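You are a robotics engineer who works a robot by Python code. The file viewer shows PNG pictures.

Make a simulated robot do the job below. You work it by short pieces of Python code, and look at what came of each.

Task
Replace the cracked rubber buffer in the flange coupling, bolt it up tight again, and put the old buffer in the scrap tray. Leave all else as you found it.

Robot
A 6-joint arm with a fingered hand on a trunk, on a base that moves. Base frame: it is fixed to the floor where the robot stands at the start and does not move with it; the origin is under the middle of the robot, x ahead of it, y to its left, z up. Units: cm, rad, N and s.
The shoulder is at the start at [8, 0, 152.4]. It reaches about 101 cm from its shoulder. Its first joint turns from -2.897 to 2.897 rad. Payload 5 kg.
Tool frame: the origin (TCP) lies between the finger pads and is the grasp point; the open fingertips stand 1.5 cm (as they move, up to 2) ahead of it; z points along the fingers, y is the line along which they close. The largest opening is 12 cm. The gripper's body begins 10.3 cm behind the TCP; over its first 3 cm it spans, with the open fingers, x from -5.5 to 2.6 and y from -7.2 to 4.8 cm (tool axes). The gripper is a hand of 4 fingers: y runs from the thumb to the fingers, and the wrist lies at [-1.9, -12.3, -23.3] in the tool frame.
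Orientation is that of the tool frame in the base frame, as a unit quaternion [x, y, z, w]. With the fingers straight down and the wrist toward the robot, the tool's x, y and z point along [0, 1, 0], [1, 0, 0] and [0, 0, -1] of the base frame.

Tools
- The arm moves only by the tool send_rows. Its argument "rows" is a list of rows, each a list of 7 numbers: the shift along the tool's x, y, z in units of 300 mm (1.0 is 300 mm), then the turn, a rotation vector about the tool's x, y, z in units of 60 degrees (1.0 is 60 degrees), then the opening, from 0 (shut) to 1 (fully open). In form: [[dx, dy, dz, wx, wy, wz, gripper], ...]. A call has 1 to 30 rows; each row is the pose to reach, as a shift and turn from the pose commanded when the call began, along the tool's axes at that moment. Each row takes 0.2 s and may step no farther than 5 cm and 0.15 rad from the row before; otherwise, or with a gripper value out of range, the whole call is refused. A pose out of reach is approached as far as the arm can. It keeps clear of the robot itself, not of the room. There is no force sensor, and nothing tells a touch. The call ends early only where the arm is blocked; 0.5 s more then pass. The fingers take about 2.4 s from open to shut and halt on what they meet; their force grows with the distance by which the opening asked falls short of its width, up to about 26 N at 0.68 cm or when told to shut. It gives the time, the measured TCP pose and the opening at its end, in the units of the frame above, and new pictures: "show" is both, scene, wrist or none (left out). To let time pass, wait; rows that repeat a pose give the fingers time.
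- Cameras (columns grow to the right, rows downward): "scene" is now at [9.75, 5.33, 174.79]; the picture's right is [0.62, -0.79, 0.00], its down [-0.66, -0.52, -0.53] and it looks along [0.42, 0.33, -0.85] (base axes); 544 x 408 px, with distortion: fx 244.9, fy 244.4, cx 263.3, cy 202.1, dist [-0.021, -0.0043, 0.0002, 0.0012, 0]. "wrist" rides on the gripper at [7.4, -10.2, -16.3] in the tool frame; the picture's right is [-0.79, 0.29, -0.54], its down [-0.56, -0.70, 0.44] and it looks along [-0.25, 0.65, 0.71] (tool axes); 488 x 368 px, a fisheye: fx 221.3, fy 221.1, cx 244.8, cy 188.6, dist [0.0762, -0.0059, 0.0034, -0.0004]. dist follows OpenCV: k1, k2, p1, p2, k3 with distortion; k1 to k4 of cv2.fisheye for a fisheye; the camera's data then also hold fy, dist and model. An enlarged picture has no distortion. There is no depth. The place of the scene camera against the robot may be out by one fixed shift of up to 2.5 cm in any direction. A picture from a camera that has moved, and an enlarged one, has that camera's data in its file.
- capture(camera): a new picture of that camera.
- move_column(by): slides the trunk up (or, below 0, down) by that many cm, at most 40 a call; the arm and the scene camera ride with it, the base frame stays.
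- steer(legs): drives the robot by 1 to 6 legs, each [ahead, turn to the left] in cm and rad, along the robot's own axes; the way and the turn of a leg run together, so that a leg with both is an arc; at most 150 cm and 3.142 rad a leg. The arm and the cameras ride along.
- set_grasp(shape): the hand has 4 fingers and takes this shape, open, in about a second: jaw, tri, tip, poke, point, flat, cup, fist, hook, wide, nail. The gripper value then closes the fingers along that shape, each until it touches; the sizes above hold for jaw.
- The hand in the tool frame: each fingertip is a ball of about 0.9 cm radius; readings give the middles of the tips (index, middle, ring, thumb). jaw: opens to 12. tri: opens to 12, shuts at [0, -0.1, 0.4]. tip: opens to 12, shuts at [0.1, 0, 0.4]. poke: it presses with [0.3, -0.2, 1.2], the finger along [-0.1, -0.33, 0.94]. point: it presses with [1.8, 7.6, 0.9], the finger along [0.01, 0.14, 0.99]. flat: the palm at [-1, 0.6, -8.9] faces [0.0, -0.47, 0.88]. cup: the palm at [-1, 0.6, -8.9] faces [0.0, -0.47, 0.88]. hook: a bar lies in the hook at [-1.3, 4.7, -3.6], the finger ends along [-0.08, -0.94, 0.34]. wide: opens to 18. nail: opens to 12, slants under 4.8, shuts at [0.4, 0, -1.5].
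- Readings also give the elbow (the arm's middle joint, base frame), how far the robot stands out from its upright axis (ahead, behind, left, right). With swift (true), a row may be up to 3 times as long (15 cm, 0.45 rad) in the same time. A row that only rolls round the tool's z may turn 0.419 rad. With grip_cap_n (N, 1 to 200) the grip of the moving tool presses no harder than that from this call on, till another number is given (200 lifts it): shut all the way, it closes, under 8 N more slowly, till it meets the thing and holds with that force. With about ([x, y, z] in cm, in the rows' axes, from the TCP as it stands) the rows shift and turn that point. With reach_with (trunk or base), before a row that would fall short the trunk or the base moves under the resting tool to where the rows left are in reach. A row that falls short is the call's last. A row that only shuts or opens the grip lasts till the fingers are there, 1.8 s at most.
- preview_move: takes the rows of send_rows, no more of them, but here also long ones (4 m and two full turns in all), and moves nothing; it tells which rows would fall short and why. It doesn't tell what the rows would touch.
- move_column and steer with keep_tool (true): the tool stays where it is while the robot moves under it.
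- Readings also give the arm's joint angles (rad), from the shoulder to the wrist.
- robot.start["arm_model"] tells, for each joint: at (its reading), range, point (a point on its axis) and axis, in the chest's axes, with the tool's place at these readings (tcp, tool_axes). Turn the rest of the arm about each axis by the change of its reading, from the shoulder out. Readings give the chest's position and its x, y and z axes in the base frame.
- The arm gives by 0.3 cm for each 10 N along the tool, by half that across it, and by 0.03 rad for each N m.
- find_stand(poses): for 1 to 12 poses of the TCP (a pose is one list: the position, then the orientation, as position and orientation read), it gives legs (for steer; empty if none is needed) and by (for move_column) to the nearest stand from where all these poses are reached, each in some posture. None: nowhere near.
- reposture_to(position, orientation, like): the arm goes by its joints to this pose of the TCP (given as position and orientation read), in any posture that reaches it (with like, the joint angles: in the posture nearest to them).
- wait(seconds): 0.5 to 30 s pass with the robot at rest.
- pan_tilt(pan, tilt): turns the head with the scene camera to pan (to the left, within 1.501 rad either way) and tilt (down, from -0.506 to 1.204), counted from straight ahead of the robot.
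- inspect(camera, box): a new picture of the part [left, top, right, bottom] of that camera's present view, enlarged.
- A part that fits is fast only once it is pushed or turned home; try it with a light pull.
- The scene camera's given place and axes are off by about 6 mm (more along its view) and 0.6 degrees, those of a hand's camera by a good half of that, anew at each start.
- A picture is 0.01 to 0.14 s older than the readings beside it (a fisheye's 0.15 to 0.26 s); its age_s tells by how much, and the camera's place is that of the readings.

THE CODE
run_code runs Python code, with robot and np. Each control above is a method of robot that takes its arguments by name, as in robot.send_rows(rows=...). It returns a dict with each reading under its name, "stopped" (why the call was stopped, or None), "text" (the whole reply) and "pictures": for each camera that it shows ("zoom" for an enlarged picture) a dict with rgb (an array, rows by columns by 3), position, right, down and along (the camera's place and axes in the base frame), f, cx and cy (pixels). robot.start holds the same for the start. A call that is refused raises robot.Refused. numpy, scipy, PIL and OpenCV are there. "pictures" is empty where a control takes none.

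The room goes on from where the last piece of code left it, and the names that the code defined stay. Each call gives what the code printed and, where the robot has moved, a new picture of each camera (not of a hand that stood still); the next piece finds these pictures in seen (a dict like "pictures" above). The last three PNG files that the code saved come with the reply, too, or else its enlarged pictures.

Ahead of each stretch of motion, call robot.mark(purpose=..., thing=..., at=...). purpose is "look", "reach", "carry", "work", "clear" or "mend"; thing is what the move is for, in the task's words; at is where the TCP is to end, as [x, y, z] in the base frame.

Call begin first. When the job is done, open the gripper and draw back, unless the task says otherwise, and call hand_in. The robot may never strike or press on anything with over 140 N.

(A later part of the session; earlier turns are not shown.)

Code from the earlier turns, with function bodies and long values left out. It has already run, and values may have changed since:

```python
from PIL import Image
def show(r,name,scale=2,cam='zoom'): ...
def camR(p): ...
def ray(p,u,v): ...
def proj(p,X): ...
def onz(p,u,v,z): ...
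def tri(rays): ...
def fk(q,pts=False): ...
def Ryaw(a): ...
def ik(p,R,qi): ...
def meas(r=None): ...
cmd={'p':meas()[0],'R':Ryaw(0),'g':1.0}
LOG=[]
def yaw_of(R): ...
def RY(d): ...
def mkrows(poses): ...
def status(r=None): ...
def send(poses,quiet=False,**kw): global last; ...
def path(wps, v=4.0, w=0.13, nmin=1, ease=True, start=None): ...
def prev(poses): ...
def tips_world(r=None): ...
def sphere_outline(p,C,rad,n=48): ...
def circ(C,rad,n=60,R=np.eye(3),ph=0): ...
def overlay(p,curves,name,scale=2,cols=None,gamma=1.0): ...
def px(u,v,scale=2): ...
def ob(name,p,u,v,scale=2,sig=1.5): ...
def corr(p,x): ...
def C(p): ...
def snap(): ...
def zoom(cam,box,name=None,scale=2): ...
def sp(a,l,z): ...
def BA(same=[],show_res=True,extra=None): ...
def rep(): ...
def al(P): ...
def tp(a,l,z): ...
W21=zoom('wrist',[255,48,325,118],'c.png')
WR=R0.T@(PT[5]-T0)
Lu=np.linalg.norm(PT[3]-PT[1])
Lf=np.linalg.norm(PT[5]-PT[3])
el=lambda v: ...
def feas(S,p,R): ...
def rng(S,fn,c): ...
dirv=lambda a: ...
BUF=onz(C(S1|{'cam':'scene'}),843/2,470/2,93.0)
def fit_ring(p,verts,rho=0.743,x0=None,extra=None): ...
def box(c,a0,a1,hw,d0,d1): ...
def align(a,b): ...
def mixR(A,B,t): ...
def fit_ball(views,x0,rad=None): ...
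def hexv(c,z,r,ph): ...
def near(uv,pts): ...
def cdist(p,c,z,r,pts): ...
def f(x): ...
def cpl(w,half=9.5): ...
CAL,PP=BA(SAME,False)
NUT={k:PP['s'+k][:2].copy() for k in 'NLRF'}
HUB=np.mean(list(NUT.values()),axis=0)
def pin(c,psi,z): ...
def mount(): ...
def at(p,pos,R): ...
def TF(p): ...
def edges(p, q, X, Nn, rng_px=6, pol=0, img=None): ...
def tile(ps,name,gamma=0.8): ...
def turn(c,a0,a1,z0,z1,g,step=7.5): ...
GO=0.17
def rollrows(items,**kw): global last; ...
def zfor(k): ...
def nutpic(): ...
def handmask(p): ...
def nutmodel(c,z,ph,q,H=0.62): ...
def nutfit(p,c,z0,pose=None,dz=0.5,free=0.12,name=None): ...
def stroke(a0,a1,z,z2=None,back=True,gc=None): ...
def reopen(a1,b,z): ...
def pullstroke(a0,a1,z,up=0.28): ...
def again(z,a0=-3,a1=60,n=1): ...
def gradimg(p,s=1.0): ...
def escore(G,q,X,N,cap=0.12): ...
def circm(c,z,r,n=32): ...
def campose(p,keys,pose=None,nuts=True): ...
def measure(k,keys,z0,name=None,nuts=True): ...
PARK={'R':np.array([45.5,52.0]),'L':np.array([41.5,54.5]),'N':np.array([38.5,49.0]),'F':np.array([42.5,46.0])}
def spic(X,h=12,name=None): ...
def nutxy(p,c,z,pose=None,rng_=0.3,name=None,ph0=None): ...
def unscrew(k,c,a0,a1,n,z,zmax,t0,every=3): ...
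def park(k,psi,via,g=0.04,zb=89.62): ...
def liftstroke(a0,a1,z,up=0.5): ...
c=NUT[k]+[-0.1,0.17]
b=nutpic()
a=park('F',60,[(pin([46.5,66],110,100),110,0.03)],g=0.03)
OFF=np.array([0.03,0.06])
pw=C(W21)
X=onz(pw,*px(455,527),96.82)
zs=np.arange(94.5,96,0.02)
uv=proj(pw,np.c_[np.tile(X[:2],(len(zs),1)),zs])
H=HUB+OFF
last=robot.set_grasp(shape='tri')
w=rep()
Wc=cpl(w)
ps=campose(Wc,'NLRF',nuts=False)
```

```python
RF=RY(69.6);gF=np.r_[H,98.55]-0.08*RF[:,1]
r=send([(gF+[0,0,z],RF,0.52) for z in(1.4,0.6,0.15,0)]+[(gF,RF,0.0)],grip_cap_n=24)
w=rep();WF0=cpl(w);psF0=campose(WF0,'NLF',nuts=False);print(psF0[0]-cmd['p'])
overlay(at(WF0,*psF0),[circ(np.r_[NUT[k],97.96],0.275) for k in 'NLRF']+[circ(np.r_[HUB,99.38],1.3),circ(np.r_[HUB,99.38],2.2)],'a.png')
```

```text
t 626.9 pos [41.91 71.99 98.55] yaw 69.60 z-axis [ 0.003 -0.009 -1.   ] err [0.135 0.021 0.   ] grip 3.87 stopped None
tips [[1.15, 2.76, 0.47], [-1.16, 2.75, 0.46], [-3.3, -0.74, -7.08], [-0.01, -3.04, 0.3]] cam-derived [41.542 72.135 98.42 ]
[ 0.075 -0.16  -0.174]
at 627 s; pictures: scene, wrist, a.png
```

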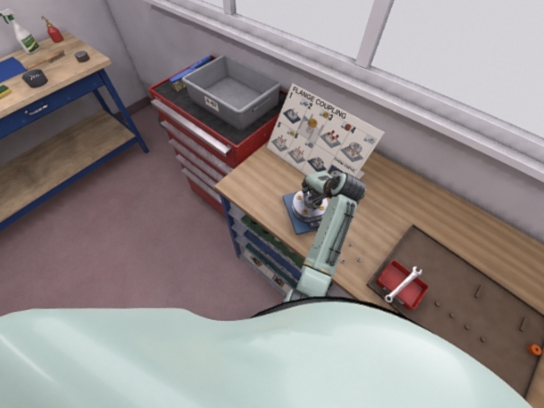

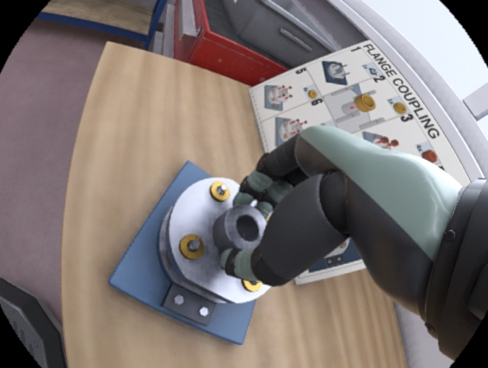

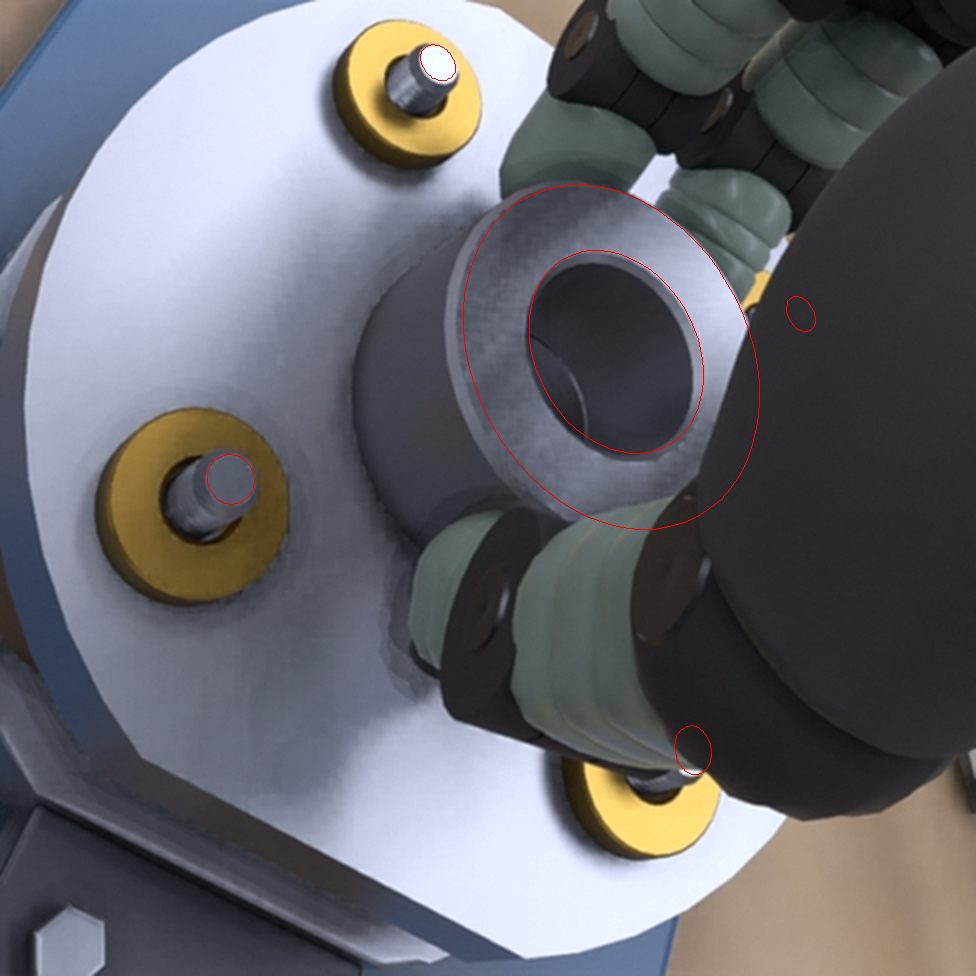

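```python
robot.mark(purpose='carry',thing='top flange',at=[56,53,93.5])
r=send([(gF+[0,0,z],RF,0.0) for z in(0.2,0.45,0.7,1.0,1.3,1.6)])
w=rep();WF1=cpl(w);tile([WF0,WF1],'a.png');S39=spic(np.r_[HUB,97],20,'b.png')
```

```text
t 628.5 pos [ 41.86  72.15 100.04] yaw 69.38 z-axis [ 0.002 -0.011 -1.   ] err [ 0.085  0.181 -0.11 ] grip 3.72 stopped None
tips [[1.17, 2.81, 0.43], [-1.03, 2.76, 0.54], [-3.29, -0.6, -7.77], [-0.01, -3.04, 0.3]] cam-derived [ 41.702  72.225 100.13 ]
at 628 s; pictures: scene, wrist, a.png, b.png
```

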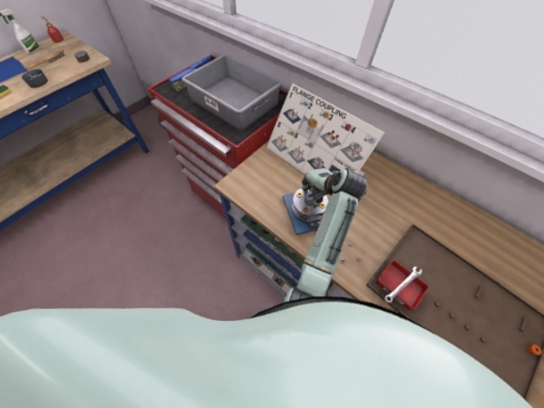

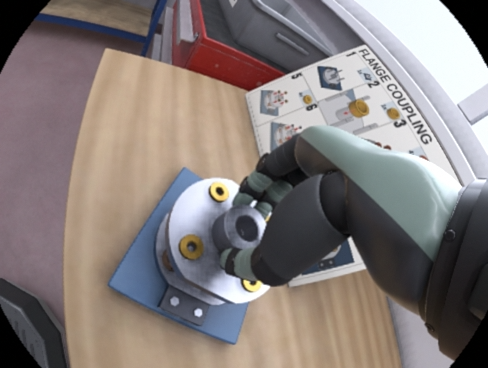

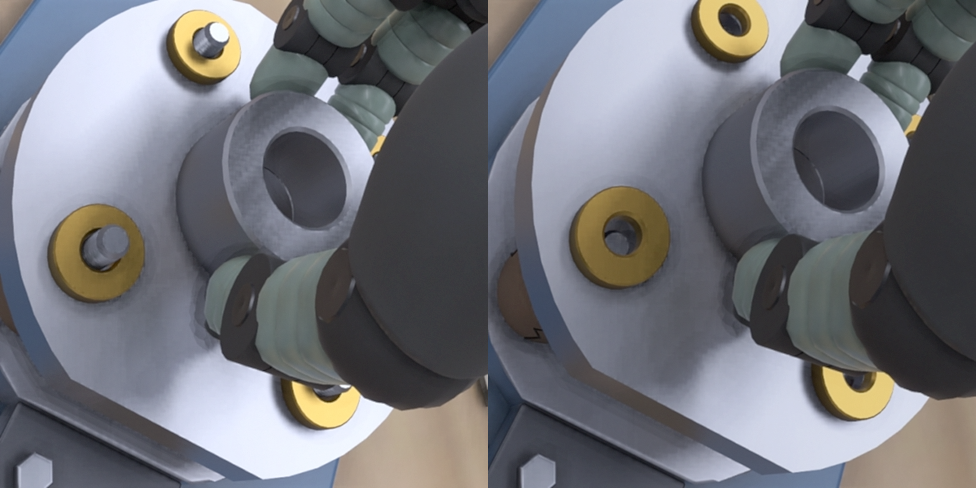

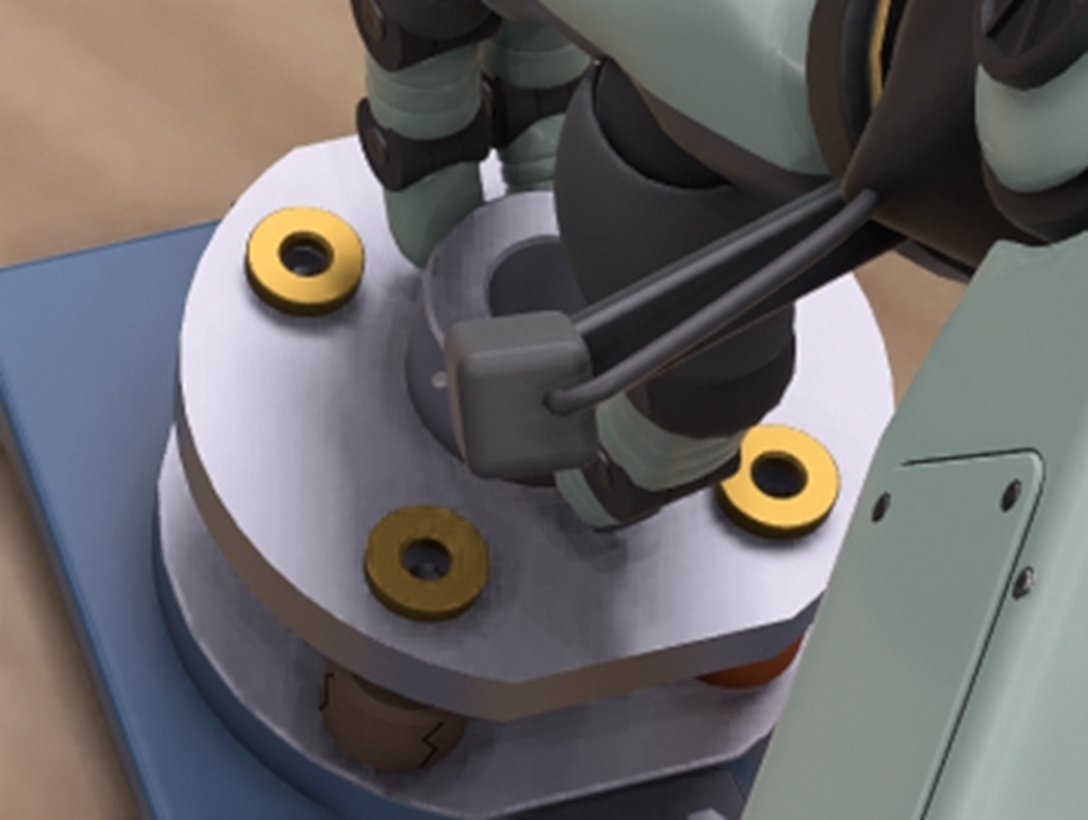

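```python
def fpic(): return zoom('wrist',[155,172,285,302])
REF={1.6:fpic()}
r=send([(gF+[0,0,z],RF,0.0) for z in(1.9,2.25,2.6,2.95,3.2)]);REF[3.2]=fpic();snap()
PF=np.array([56.0,53.0])
r=send(path([(gF+[0.3,-0.4,4.2],RF,0),(np.r_[(gF[:2]+PF)/2,102.5],RF,0),(np.r_[PF+[-0.3,0.4],98],RF,0),(np.r_[PF,94.3],RF,0)],v=1.8))
w=rep();a=fpic();tile([REF[1.6],REF[3.2],a],'a.png');S40=spic(np.r_[HUB,95],20,'b.png')
```

```text
t 630.0 pos [ 41.78  72.19 101.73] yaw 69.49 z-axis [ 0.003 -0.009 -1.   ] err [ 0.005  0.221 -0.02 ] grip 3.72 stopped None
t 634.3 pos [56.13 53.1  94.4 ] yaw 69.49 z-axis [ 0.003 -0.009 -1.   ] err [0.13 0.1  0.1 ] grip 3.71 stopped None
tips [[1.14, 2.81, 0.48], [-1.03, 2.76, 0.54], [-3.31, -0.48, -7.78], [0.06, -3.04, 0.26]] cam-derived [55.972 53.245 94.57 ]
at 634 s; pictures: scene, wrist, a.png, b.png
```

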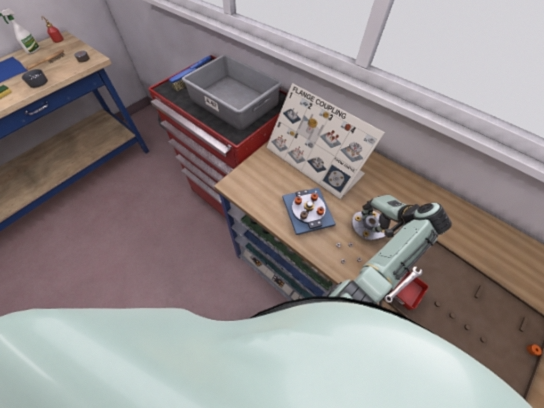

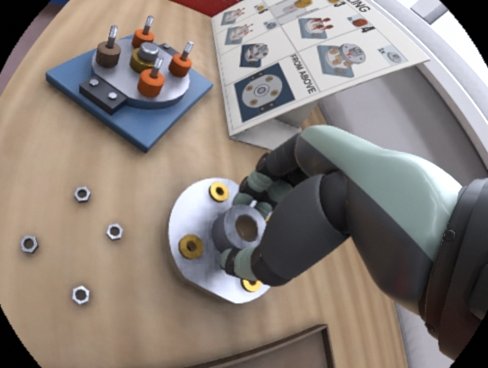

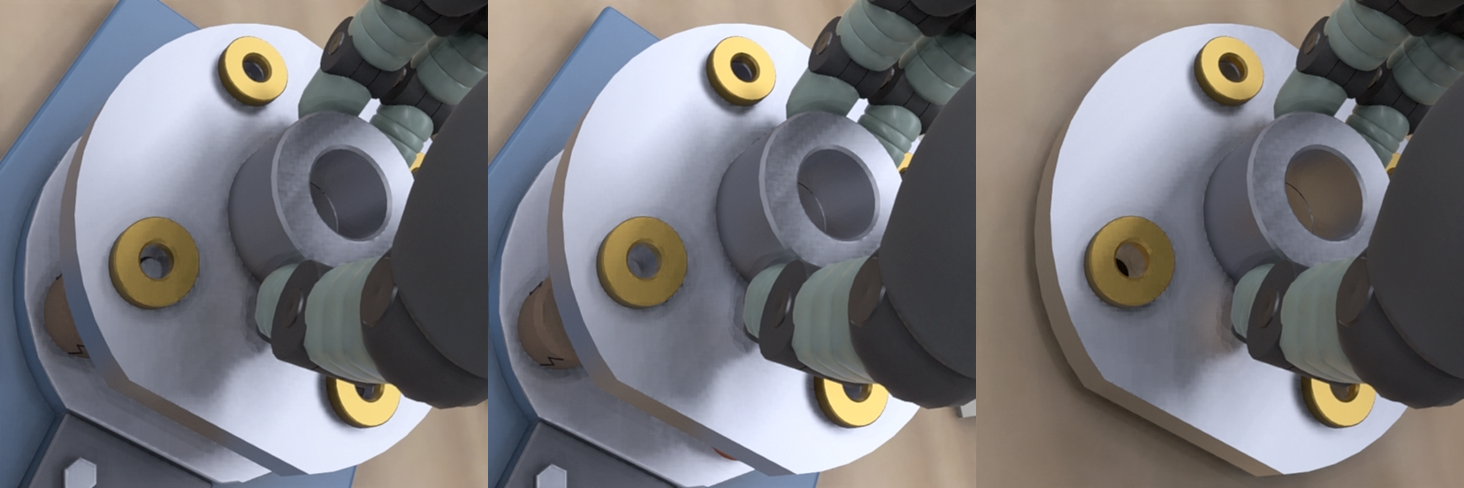

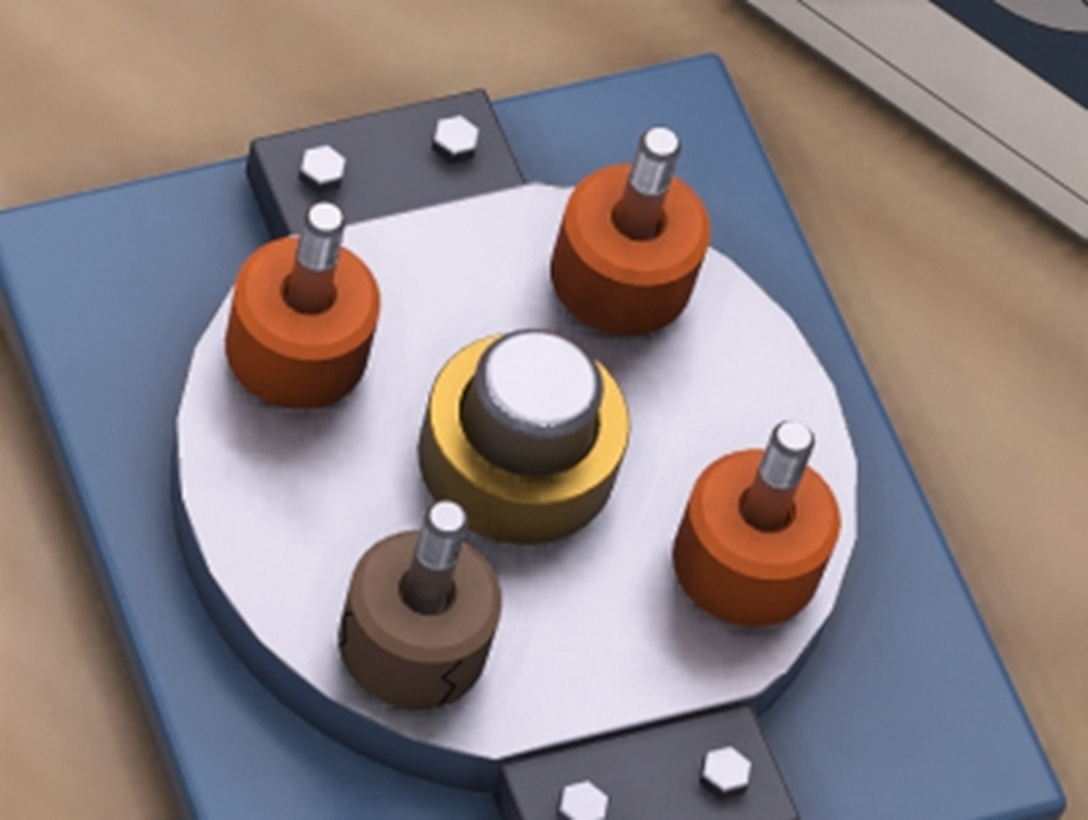

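```python
W41=zoom('wrist',[88,12,198,102],'b.png')
r=send([(np.r_[PF,z],RF,0.0) for z in(93.95,93.7,93.5,93.35)]);w=rep();a=fpic();tile([REF[3.2],a],'a.png')
print(fk(np.array(last['joint angles']))[0][2]+last['chest position'][2])
```

```text
t 635.4 pos [56.01 53.08 93.53] yaw 69.49 z-axis [ 0.003 -0.009 -1.   ] err [0.01 0.08 0.18] grip 3.69 stopped None
tips [[1.14, 2.81, 0.48], [-1.16, 2.73, 0.47], [-3.31, -0.48, -7.78], [0.13, -2.97, 0.41]] cam-derived [55.772 53.205 93.51 ]
93.56715278514515
at 635 s; pictures: scene, wrist, b.png, a.png
```

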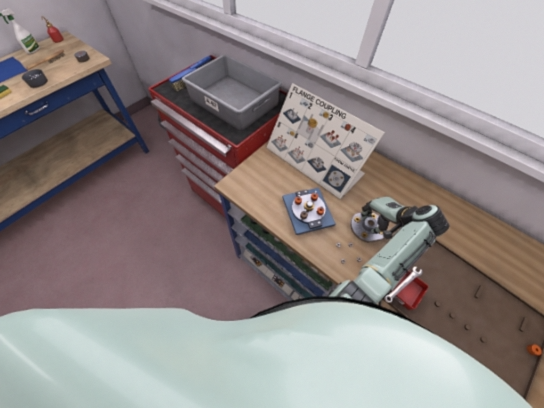

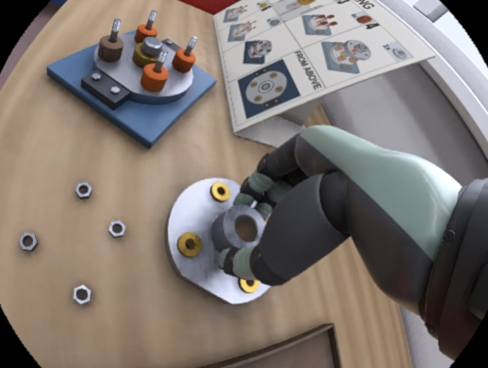

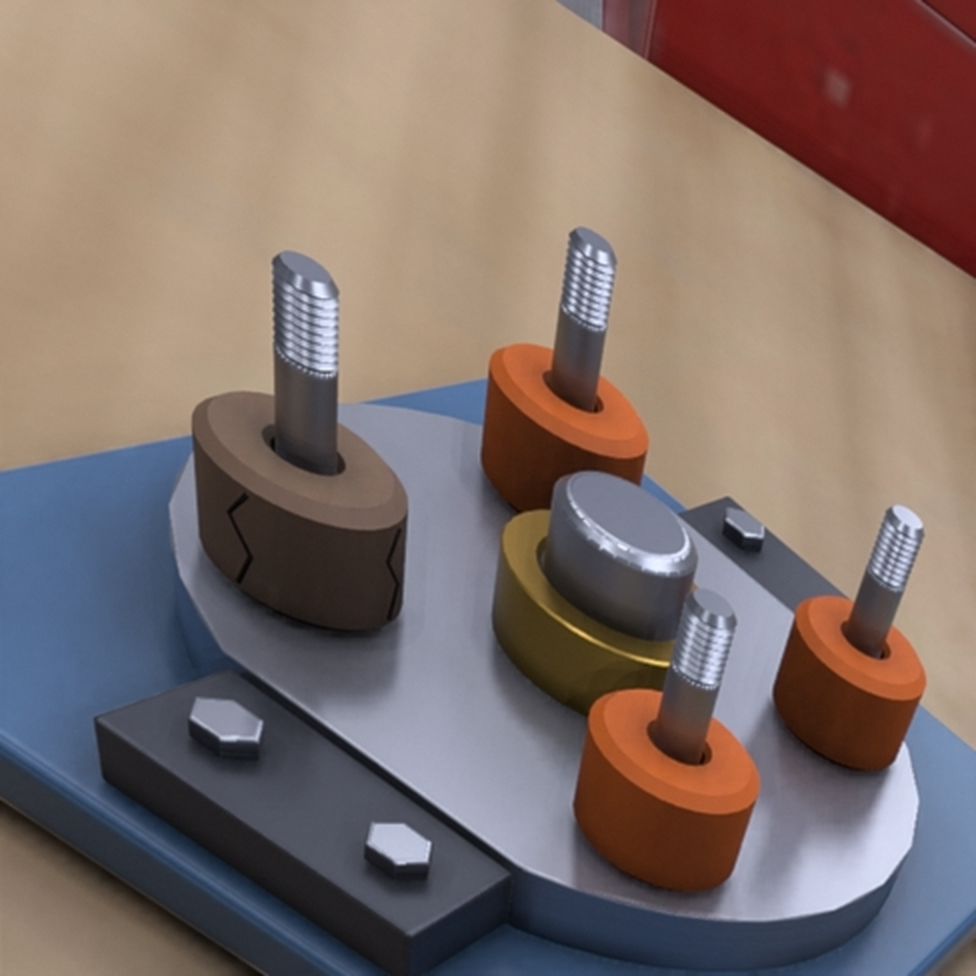

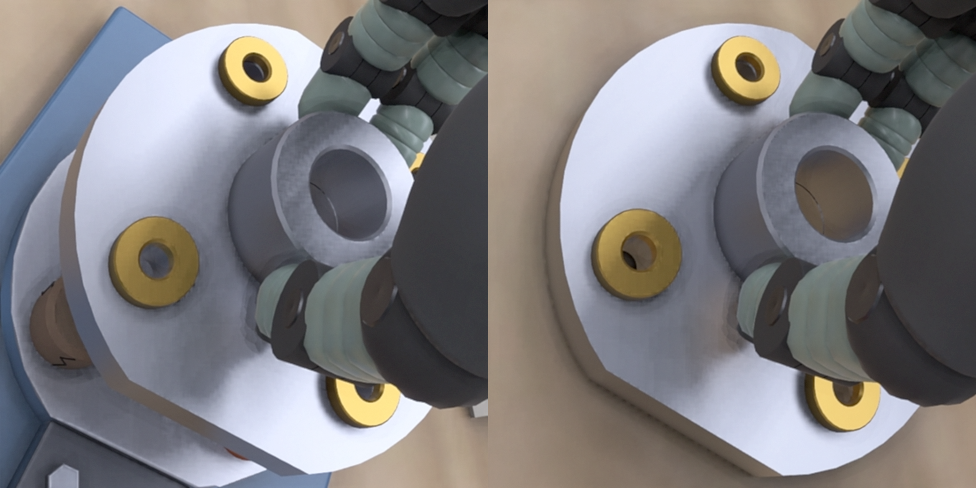

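```python
import inspect as _ins
print(cmd)
print(status())
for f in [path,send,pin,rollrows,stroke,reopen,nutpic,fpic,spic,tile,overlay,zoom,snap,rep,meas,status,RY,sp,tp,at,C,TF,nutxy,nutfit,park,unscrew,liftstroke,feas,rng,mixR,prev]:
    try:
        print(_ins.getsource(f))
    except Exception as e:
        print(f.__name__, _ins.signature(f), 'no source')
```

```text
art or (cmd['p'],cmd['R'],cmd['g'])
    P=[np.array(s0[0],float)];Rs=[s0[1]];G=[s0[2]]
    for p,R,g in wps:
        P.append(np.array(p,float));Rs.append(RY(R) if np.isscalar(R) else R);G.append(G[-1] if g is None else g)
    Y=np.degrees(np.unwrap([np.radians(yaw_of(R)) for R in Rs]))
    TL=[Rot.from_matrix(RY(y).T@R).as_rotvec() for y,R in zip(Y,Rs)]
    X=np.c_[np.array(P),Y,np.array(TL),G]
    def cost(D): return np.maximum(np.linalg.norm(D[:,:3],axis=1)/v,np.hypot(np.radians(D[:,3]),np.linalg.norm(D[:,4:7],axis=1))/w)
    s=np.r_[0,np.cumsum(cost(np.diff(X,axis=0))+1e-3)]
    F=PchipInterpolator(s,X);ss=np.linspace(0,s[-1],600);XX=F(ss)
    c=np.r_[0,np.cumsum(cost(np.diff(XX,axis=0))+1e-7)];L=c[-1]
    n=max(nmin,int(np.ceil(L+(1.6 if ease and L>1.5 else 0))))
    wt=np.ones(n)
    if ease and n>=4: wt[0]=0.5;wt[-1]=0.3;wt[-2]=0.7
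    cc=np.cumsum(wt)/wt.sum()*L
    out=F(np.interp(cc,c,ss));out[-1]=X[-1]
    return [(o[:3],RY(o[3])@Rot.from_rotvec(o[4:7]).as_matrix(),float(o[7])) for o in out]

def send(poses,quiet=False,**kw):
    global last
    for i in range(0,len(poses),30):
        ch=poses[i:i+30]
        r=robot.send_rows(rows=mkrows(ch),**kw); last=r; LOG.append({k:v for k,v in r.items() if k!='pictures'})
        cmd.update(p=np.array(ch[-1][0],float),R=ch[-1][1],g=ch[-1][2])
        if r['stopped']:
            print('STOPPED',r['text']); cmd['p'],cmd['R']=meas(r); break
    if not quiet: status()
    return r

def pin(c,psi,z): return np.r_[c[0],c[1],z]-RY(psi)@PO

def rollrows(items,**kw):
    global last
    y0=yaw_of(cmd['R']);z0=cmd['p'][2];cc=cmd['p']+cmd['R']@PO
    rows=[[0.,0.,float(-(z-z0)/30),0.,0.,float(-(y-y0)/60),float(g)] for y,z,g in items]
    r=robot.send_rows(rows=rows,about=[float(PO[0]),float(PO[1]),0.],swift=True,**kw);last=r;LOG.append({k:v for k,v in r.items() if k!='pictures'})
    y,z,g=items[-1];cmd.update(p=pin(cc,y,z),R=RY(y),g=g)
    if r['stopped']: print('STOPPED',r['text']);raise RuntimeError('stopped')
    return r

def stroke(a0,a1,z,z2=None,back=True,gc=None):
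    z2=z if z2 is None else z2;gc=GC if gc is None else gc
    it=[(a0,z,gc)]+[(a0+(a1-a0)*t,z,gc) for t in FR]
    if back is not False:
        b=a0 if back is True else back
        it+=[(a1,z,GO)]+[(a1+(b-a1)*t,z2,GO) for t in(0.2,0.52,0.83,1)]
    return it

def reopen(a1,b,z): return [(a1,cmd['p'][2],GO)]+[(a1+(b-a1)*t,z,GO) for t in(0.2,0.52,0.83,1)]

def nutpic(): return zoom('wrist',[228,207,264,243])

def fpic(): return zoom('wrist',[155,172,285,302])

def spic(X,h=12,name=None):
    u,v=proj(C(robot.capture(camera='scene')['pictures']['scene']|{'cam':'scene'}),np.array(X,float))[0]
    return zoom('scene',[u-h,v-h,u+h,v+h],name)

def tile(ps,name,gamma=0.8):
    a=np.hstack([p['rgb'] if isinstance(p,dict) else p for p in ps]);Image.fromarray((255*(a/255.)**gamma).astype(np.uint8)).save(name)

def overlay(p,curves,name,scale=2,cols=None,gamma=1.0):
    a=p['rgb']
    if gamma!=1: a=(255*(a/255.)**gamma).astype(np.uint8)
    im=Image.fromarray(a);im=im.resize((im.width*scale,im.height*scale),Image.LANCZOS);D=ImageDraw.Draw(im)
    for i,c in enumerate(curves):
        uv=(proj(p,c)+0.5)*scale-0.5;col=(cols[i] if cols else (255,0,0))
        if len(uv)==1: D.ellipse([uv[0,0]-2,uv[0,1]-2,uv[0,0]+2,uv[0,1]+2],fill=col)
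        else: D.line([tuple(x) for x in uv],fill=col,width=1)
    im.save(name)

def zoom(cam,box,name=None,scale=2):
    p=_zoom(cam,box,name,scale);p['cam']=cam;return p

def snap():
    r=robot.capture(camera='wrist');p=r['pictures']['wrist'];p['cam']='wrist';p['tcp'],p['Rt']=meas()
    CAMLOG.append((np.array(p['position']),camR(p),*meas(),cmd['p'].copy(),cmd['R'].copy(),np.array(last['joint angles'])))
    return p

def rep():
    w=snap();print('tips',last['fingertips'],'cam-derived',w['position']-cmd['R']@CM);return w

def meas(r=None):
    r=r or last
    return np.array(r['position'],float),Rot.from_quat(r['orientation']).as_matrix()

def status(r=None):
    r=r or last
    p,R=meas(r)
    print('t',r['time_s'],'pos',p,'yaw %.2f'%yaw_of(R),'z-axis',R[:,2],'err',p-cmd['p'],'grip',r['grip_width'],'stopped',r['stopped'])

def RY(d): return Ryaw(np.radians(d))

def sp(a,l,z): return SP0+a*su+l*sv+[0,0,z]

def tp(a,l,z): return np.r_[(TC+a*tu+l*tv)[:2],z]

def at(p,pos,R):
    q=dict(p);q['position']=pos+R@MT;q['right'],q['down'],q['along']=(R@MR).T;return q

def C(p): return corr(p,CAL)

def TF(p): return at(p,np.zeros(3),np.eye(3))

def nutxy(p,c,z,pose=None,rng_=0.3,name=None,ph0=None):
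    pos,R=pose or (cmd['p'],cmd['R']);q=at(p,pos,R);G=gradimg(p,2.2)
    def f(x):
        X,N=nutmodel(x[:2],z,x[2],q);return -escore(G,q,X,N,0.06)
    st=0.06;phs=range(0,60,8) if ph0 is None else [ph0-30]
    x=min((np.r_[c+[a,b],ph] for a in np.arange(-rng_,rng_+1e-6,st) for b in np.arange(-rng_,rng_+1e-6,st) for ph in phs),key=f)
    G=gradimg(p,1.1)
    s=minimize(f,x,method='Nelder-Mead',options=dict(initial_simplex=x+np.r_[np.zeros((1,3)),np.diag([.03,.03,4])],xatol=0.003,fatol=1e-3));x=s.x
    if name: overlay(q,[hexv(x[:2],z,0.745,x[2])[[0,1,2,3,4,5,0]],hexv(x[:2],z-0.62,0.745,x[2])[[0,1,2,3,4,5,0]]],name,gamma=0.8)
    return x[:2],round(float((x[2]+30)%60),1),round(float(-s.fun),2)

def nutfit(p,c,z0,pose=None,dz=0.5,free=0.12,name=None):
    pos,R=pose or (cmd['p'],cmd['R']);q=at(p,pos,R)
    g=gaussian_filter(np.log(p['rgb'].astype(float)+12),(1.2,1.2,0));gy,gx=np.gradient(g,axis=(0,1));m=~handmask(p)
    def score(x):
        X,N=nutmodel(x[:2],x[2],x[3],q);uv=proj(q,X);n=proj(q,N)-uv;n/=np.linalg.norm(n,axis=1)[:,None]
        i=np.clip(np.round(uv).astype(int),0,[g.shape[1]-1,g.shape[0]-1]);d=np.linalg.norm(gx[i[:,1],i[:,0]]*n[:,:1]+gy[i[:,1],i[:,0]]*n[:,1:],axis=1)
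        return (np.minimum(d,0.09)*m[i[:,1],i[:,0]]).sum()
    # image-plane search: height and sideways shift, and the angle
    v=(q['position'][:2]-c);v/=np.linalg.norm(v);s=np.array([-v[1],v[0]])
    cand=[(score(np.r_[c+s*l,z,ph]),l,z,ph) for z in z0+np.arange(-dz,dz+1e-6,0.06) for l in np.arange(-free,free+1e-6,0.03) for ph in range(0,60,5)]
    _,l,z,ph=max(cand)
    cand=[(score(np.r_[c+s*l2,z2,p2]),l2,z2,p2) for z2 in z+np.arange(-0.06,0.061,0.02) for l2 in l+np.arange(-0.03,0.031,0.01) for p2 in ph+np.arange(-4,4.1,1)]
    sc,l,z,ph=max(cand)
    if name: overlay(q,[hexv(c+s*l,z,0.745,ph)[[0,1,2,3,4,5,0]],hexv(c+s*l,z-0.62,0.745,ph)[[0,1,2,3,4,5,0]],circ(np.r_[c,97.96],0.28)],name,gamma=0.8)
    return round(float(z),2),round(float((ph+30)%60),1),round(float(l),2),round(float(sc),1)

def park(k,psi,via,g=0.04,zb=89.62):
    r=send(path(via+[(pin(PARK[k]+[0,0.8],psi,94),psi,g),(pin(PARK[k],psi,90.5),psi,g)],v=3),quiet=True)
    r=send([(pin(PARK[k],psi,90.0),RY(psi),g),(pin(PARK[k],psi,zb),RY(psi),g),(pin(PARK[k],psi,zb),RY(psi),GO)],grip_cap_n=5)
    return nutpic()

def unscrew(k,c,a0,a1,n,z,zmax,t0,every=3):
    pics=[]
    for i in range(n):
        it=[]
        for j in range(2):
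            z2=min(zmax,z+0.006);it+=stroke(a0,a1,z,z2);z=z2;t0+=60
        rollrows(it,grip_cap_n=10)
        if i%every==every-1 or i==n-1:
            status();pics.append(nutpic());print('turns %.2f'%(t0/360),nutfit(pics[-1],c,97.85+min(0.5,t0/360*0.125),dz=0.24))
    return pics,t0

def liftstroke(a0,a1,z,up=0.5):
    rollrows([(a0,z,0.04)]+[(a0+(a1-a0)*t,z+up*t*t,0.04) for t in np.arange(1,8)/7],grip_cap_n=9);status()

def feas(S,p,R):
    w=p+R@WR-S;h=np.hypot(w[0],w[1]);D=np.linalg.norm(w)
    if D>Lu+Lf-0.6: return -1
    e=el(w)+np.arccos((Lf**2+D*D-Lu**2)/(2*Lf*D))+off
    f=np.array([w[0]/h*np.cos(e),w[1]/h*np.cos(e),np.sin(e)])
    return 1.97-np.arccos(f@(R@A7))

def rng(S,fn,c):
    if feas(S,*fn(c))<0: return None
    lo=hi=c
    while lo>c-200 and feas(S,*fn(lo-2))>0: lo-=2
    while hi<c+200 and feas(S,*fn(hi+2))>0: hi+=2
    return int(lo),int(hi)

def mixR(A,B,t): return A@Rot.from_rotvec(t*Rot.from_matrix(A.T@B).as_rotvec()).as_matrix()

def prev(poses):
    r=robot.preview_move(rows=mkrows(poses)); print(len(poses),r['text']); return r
at 635 s; pictures: none, as the robot has not moved
```

```python
print(cmd); status(); print({k:v for k,v in last.items() if k not in('pictures','text')})
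w=snap(); s=robot.capture(camera='scene')['pictures']['scene']
Image.fromarray(w['rgb']).resize((976,736),Image.LANCZOS).save('w.png')
Image.fromarray(s['rgb']).resize((1088,816),Image.LANCZOS).save('s.png')
z=spic([50,62,94],40,'z.png')
```

```text
{'p': array([56.  , 53.  , 93.35]), 'R': array([[-0.937,  0.349,  0.   ],
       [ 0.349,  0.937,  0.   ],
       [ 0.   ,  0.   , -1.   ]]), 'g': 0.0}
t 635.4 pos [56.01 53.08 93.53] yaw 69.49 z-axis [ 0.003 -0.009 -1.   ] err [0.01 0.08 0.18] grip 3.69 stopped None
{'stopped': None, 'time_s': 635.4, 'position': [56.01, 53.08, 93.53], 'orientation': [0.178, 0.984, -0.004, 0.002], 'grip_width': 3.69, 'shape': 'tri', 'fingertips': [[1.14, 2.81, 0.48], [-1.16, 2.73, 0.47], [-3.31, -0.48, -7.78], [0.13, -2.97, 0.41]], 'joint angles': [0.202, 0.435, 0.0, 1.23, 0.578, -1.386, -1.157], 'elbow': [19.26, 38.27, 117.37], "joints allow a turn about the tool's z of": [2.967, -0.873], 'trunk travel left (down, up)': [-80.8, 3.2], 'robot x, y, heading': [-8.97, 34.11, 0.287], 'stands out': [74.6, 29.6, 33.8, 33.8], 'chest position': [-9.04, 34.03, 152.89], 'chest axes': [[0.9585, 0.2851, -0.0007], [-0.2851, 0.9585, 0.0], [0.0006, 0.0002, 1.0]], 'head pan, tilt': [0.667, 1.007]}
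at 635 s; pictures: w.png, s.png, z.png
```

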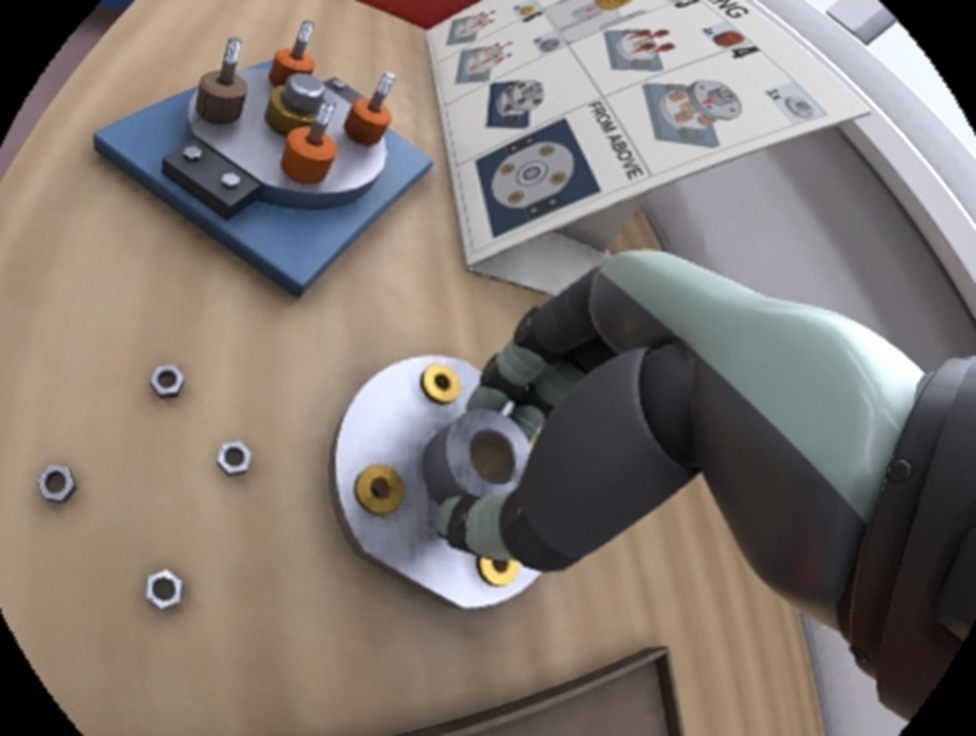

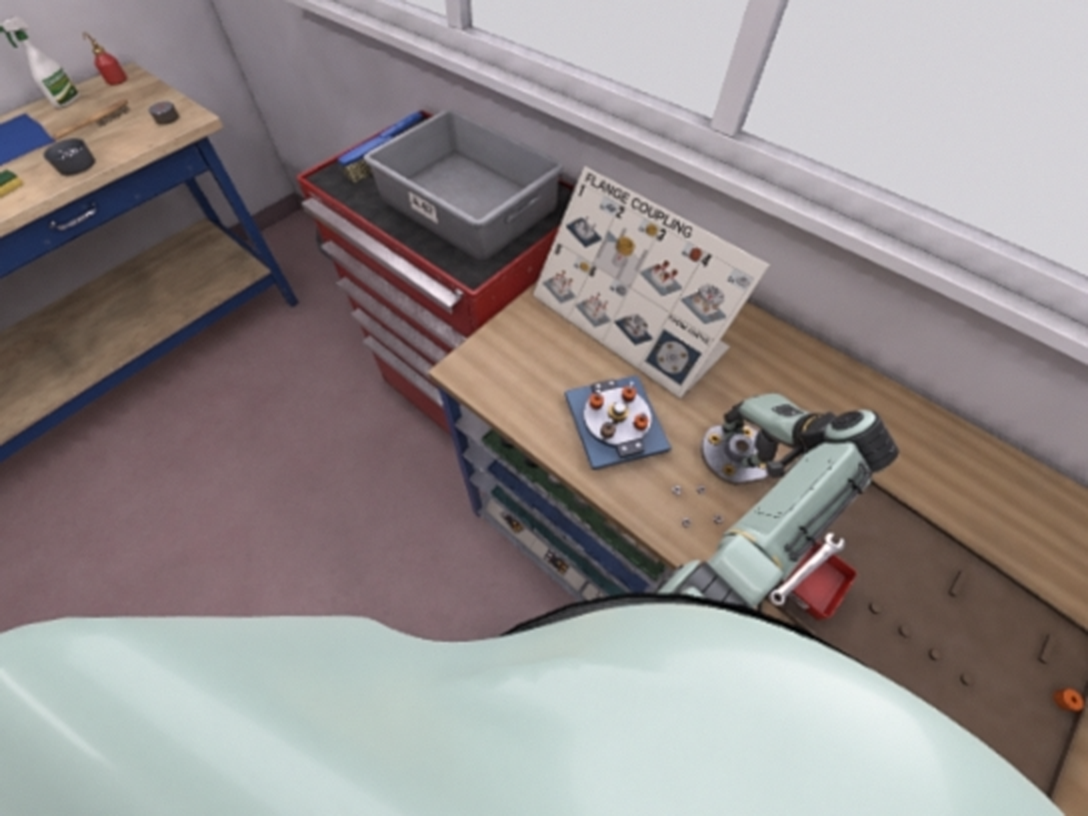

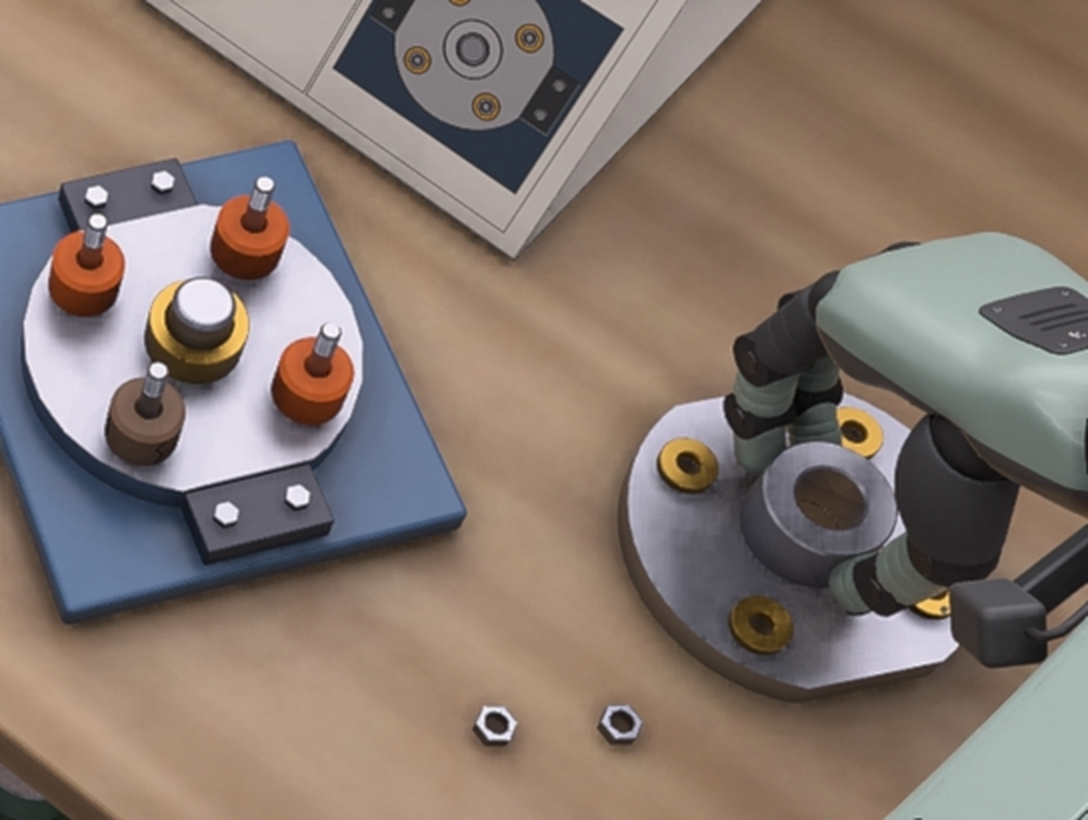

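```python
z1=zoom('scene',[265,80,390,200],'card.png')
a=spic([37.5,70.03,95],9); b=spic([65.1,-4.9,92],9); c=zoom('wrist',[90,10,140,70])
print(a['rgb'].shape,b['rgb'].shape,c['rgb'].shape)
def sq(p,h=400):
    im=Image.fromarray(p['rgb']); return np.array(im.resize((int(im.width*h/im.height),h),Image.LANCZOS))
tile([sq(a),sq(b),sq(c)],'b.png')
f=fpic()
tile([sq(REF[3.2],500),sq(f,500)],'f.png')
```

```text
(410, 544, 3) (410, 544, 3) (488, 488, 3)
at 635 s; pictures: card.png, b.png, f.png
```

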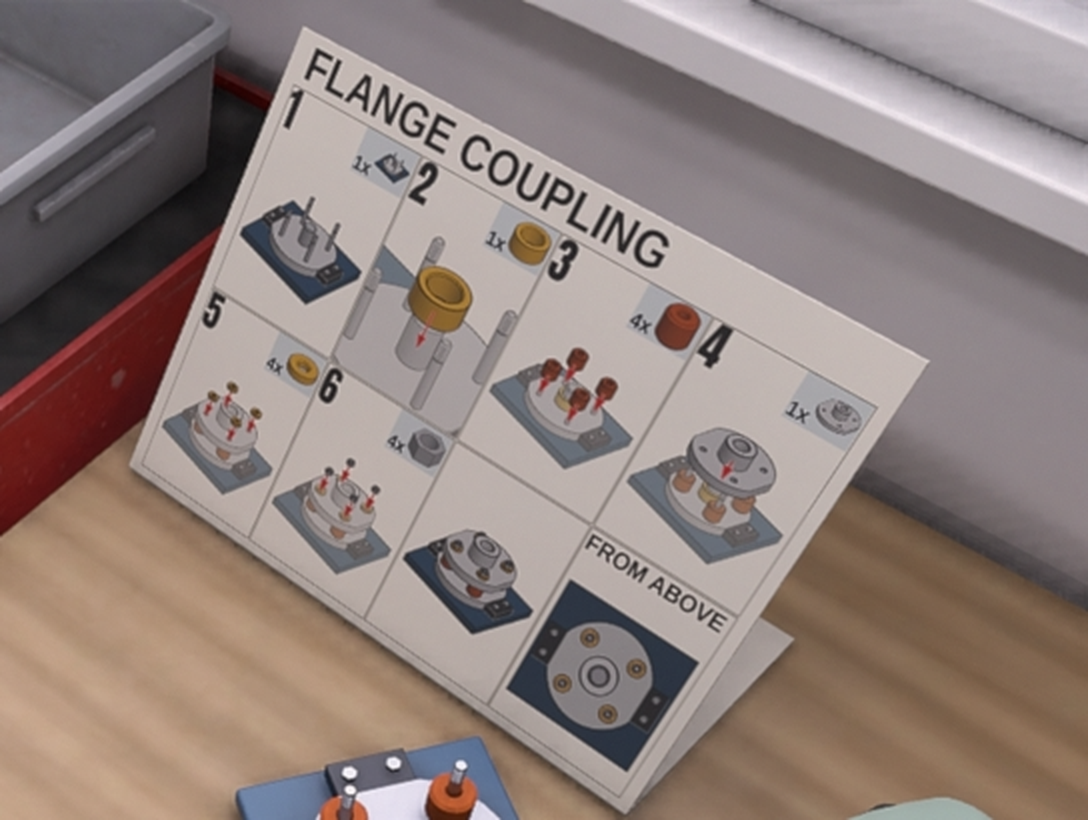

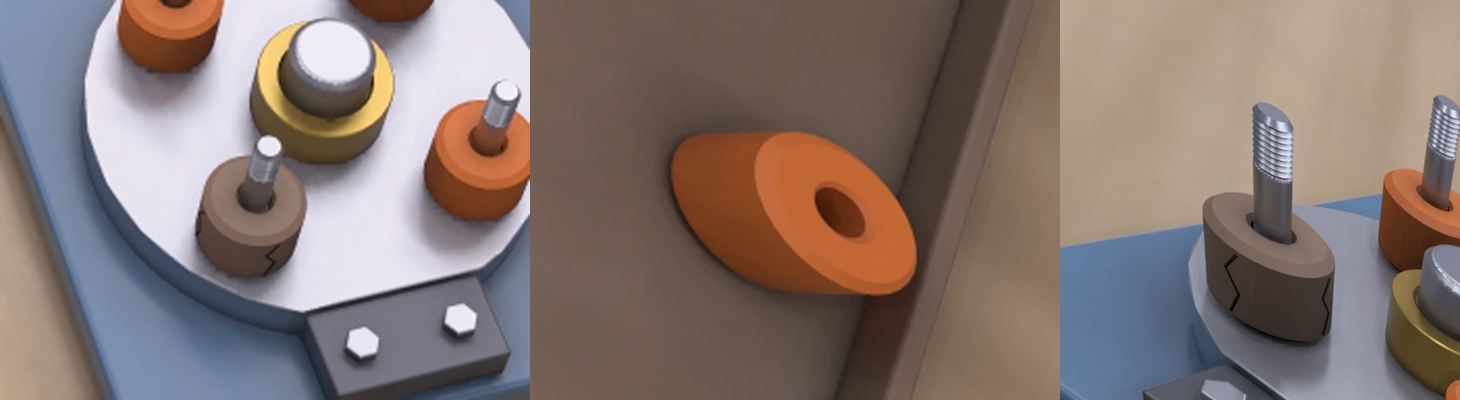

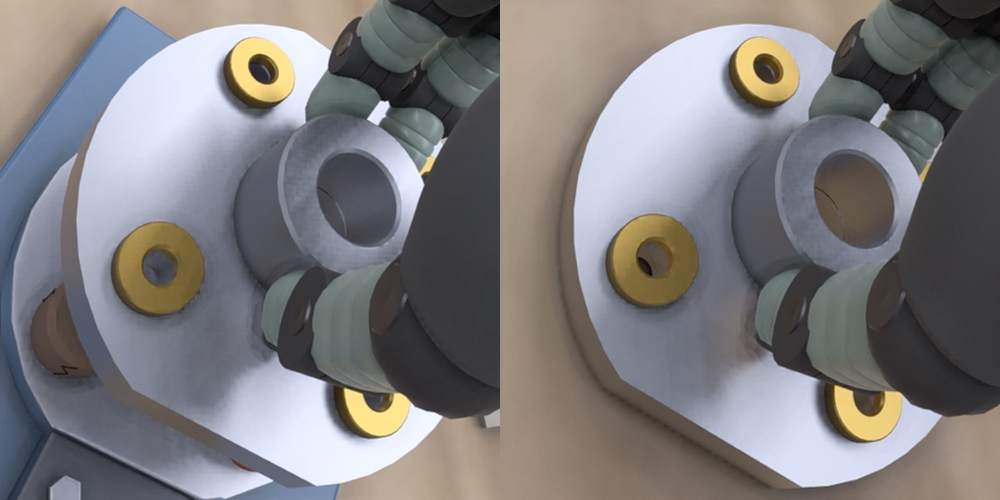

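```python
print(Lu,Lf,WR,CAL,BUF,OFF,H)
m=zoom('scene',[400,250,544,408],'mat.png')
```

```text
40.89347747502039 34.20633567045731 [ -1.944 -12.29  -23.3  ] [-0.322 -0.181 -0.059 -0.004 -0.002 -0.001 -0.032  0.193 -0.144  0.003  0.007 -0.001] [65.111 -4.926 93.   ] [0.03 0.06] [41.803 72.044]
at 635 s; pictures: mat.png
```

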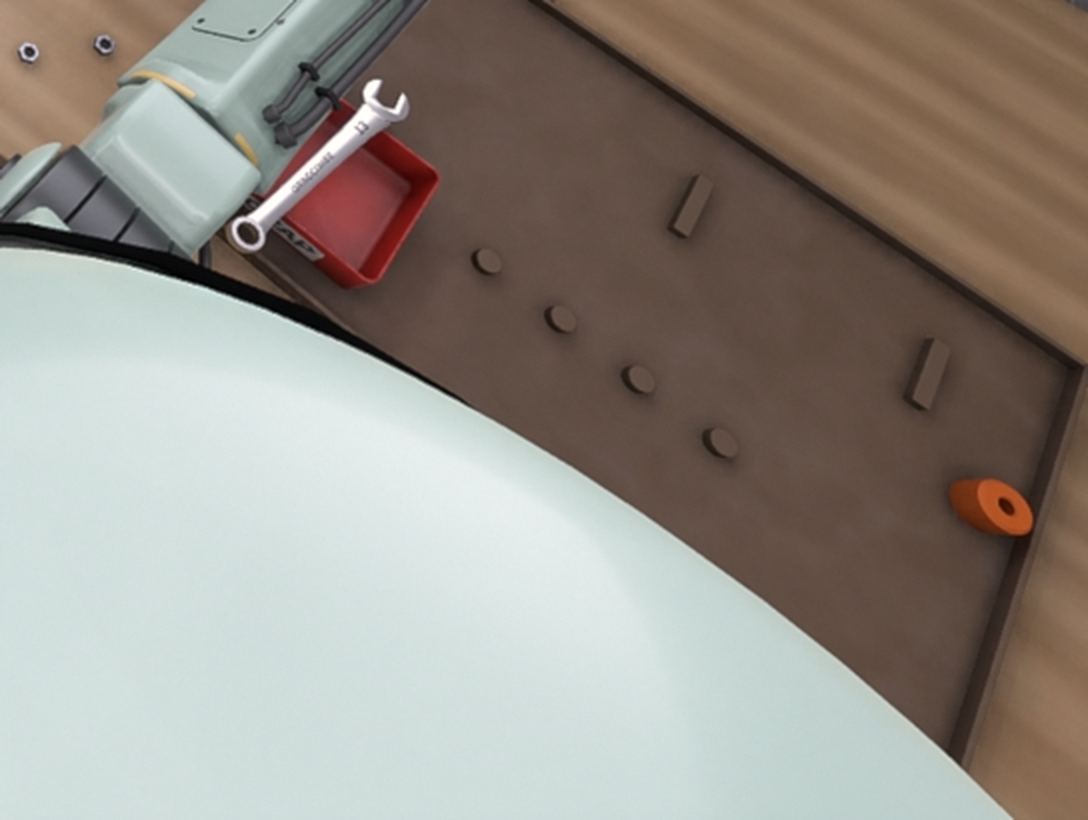

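```python
q=C(m)
for n,(u,v,z) in dict(p1=(487,260,91.42),p2=(562,318,91.42),p3=(640,378,91.42),p4=(721,442,91.42),d1a=(705,178,91.42),d1b=(682,233,91.42),d2a=(940,341,91.42),d2b=(921,406,91.42),buf=(1006,506,93.0),rimb1=(1069,368,90.8),rimb2=(949,750,90.8),farb=(700,117,90.8)).items():
    print(n,onz(q,*px(u,v),z))
b=spic([65.1,-4.9,92],9);qb=C(b)
overlay(qb,[circ([65.11,-4.93,93.0],1.4),circ([65.11,-4.93,90.8],1.4),circ([65.11,-4.93,93.0],0.5)],'b.png')
a=spic([38.5,69,94],12);qa=C(a)
overlay(qa,[circ([*NUT['N'][:2],95.5],1.4),circ([*NUT['N'][:2],93.3],1.4),circ([*NUT['N'][:2],95.5],0.5),circ([*HUB[:2],95.5],1.9),circ([*HUB[:2],93.3],1.9),circ([*NUT['R'][:2],95.5],1.4),circ([*NUT['R'][:2],93.3],1.4)],'a.png')
S=np.array([-9.04+8*0.9585,34.03+8*0.2851,152.89-0.0]);print(S)
for dz in(0,-5,-10,-14,-18,-22):
    SS=S+[0,0,dz]
    print(dz,'buf',[(y,round(feas(SS,np.array([65.1,-4.9,92.4]),RY(y)),2)) for y in(-30,-10,10,25)],'N',[(y,round(feas(SS,np.array([37.5,70,z]),RY(y)),2)) for y in(100,115) for z in (95,101)],'rngN',rng(SS,lambda y:(pin(NUT['N'],y,96.5),RY(y)),100),'rngF',rng(SS,lambda y:(pin(NUT['F'],y,96.5),RY(y)),90),'R',rng(SS,lambda y:(pin(NUT['R'],y,96.5),RY(y)),40),'L',rng(SS,lambda y:(pin(NUT['L'],y,96.5),RY(y)),40))
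```

```text
p1 [52.858 20.813 91.42 ]
p2 [53.722 15.829 91.42 ]
p3 [54.594 10.906 91.42 ]
p4 [55.366  5.994 91.42 ]
d1a [70.106 15.216 91.42 ]
d1b [65.287 14.158 91.42 ]
d2a [72.637  0.815 91.42 ]
d2b [67.698 -0.272 91.42 ]
buf [65.022 -4.955 93.   ]
rimb1 [78.357 -5.081 90.8  ]
rimb2 [51.591 -9.706 90.8  ]
farb [74.493 17.535 90.8  ]
[ -1.372  36.311 152.89 ]
0 buf [(-30, -1), (-10, -1), (10, -1), (25, -1)] N [(100, np.float64(0.39)), (100, np.float64(0.26)), (115, np.float64(0.27)), (115, np.float64(0.14))] rngN (-56, 150) rngF (-86, 142) R (-70, 182) L (-74, 168)
-5 buf [(-30, np.float64(1.15)), (-10, -1), (10, -1), (25, -1)] N [(100, np.float64(0.28)), (100, np.float64(0.15)), (115, np.float64(0.16)), (115, np.float64(0.04))] rngN (-44, 132) rngF (-66, 156) R (-54, 136) L (-50, 160)
-10 buf [(-30, np.float64(0.98)), (-10, np.float64(0.98)), (10, -1), (25, -1)] N [(100, np.float64(0.17)), (100, np.float64(0.04)), (115, np.float64(0.06)), (115, np.float64(-0.06))] rngN (-32, 118) rngF (-50, 148) R (-42, 120) L (-38, 136)
-14 buf [(-30, np.float64(0.86)), (-10, np.float64(0.85)), (10, -1), (25, -1)] N [(100, np.float64(0.09)), (100, np.float64(-0.04)), (115, np.float64(-0.02)), (115, np.float64(-0.13))] rngN (-20, 108) rngF (-40, 130) R (-32, 110) L (-28, 124)
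-18 buf [(-30, np.float64(0.76)), (-10, np.float64(0.75)), (10, np.float64(0.74)), (25, -1)] N [(100, np.float64(0.0)), (100, np.float64(-0.11)), (115, np.float64(-0.09)), (115, np.float64(-0.19))] rngN None rngF (-30, 118) R (-22, 98) L (-16, 114)
-22 buf [(-30, np.float64(0.67)), (-10, np.float64(0.66)), (10, np.float64(0.64)), (25, -1)] N [(100, np.float64(-0.07)), (100, np.float64(-0.18)), (115, np.float64(-0.16)), (115, np.float64(-0.26))] rngN None rngF (-18, 106) R (-6, 84) L (-4, 100)
at 635 s; pictures: b.png, a.png
```

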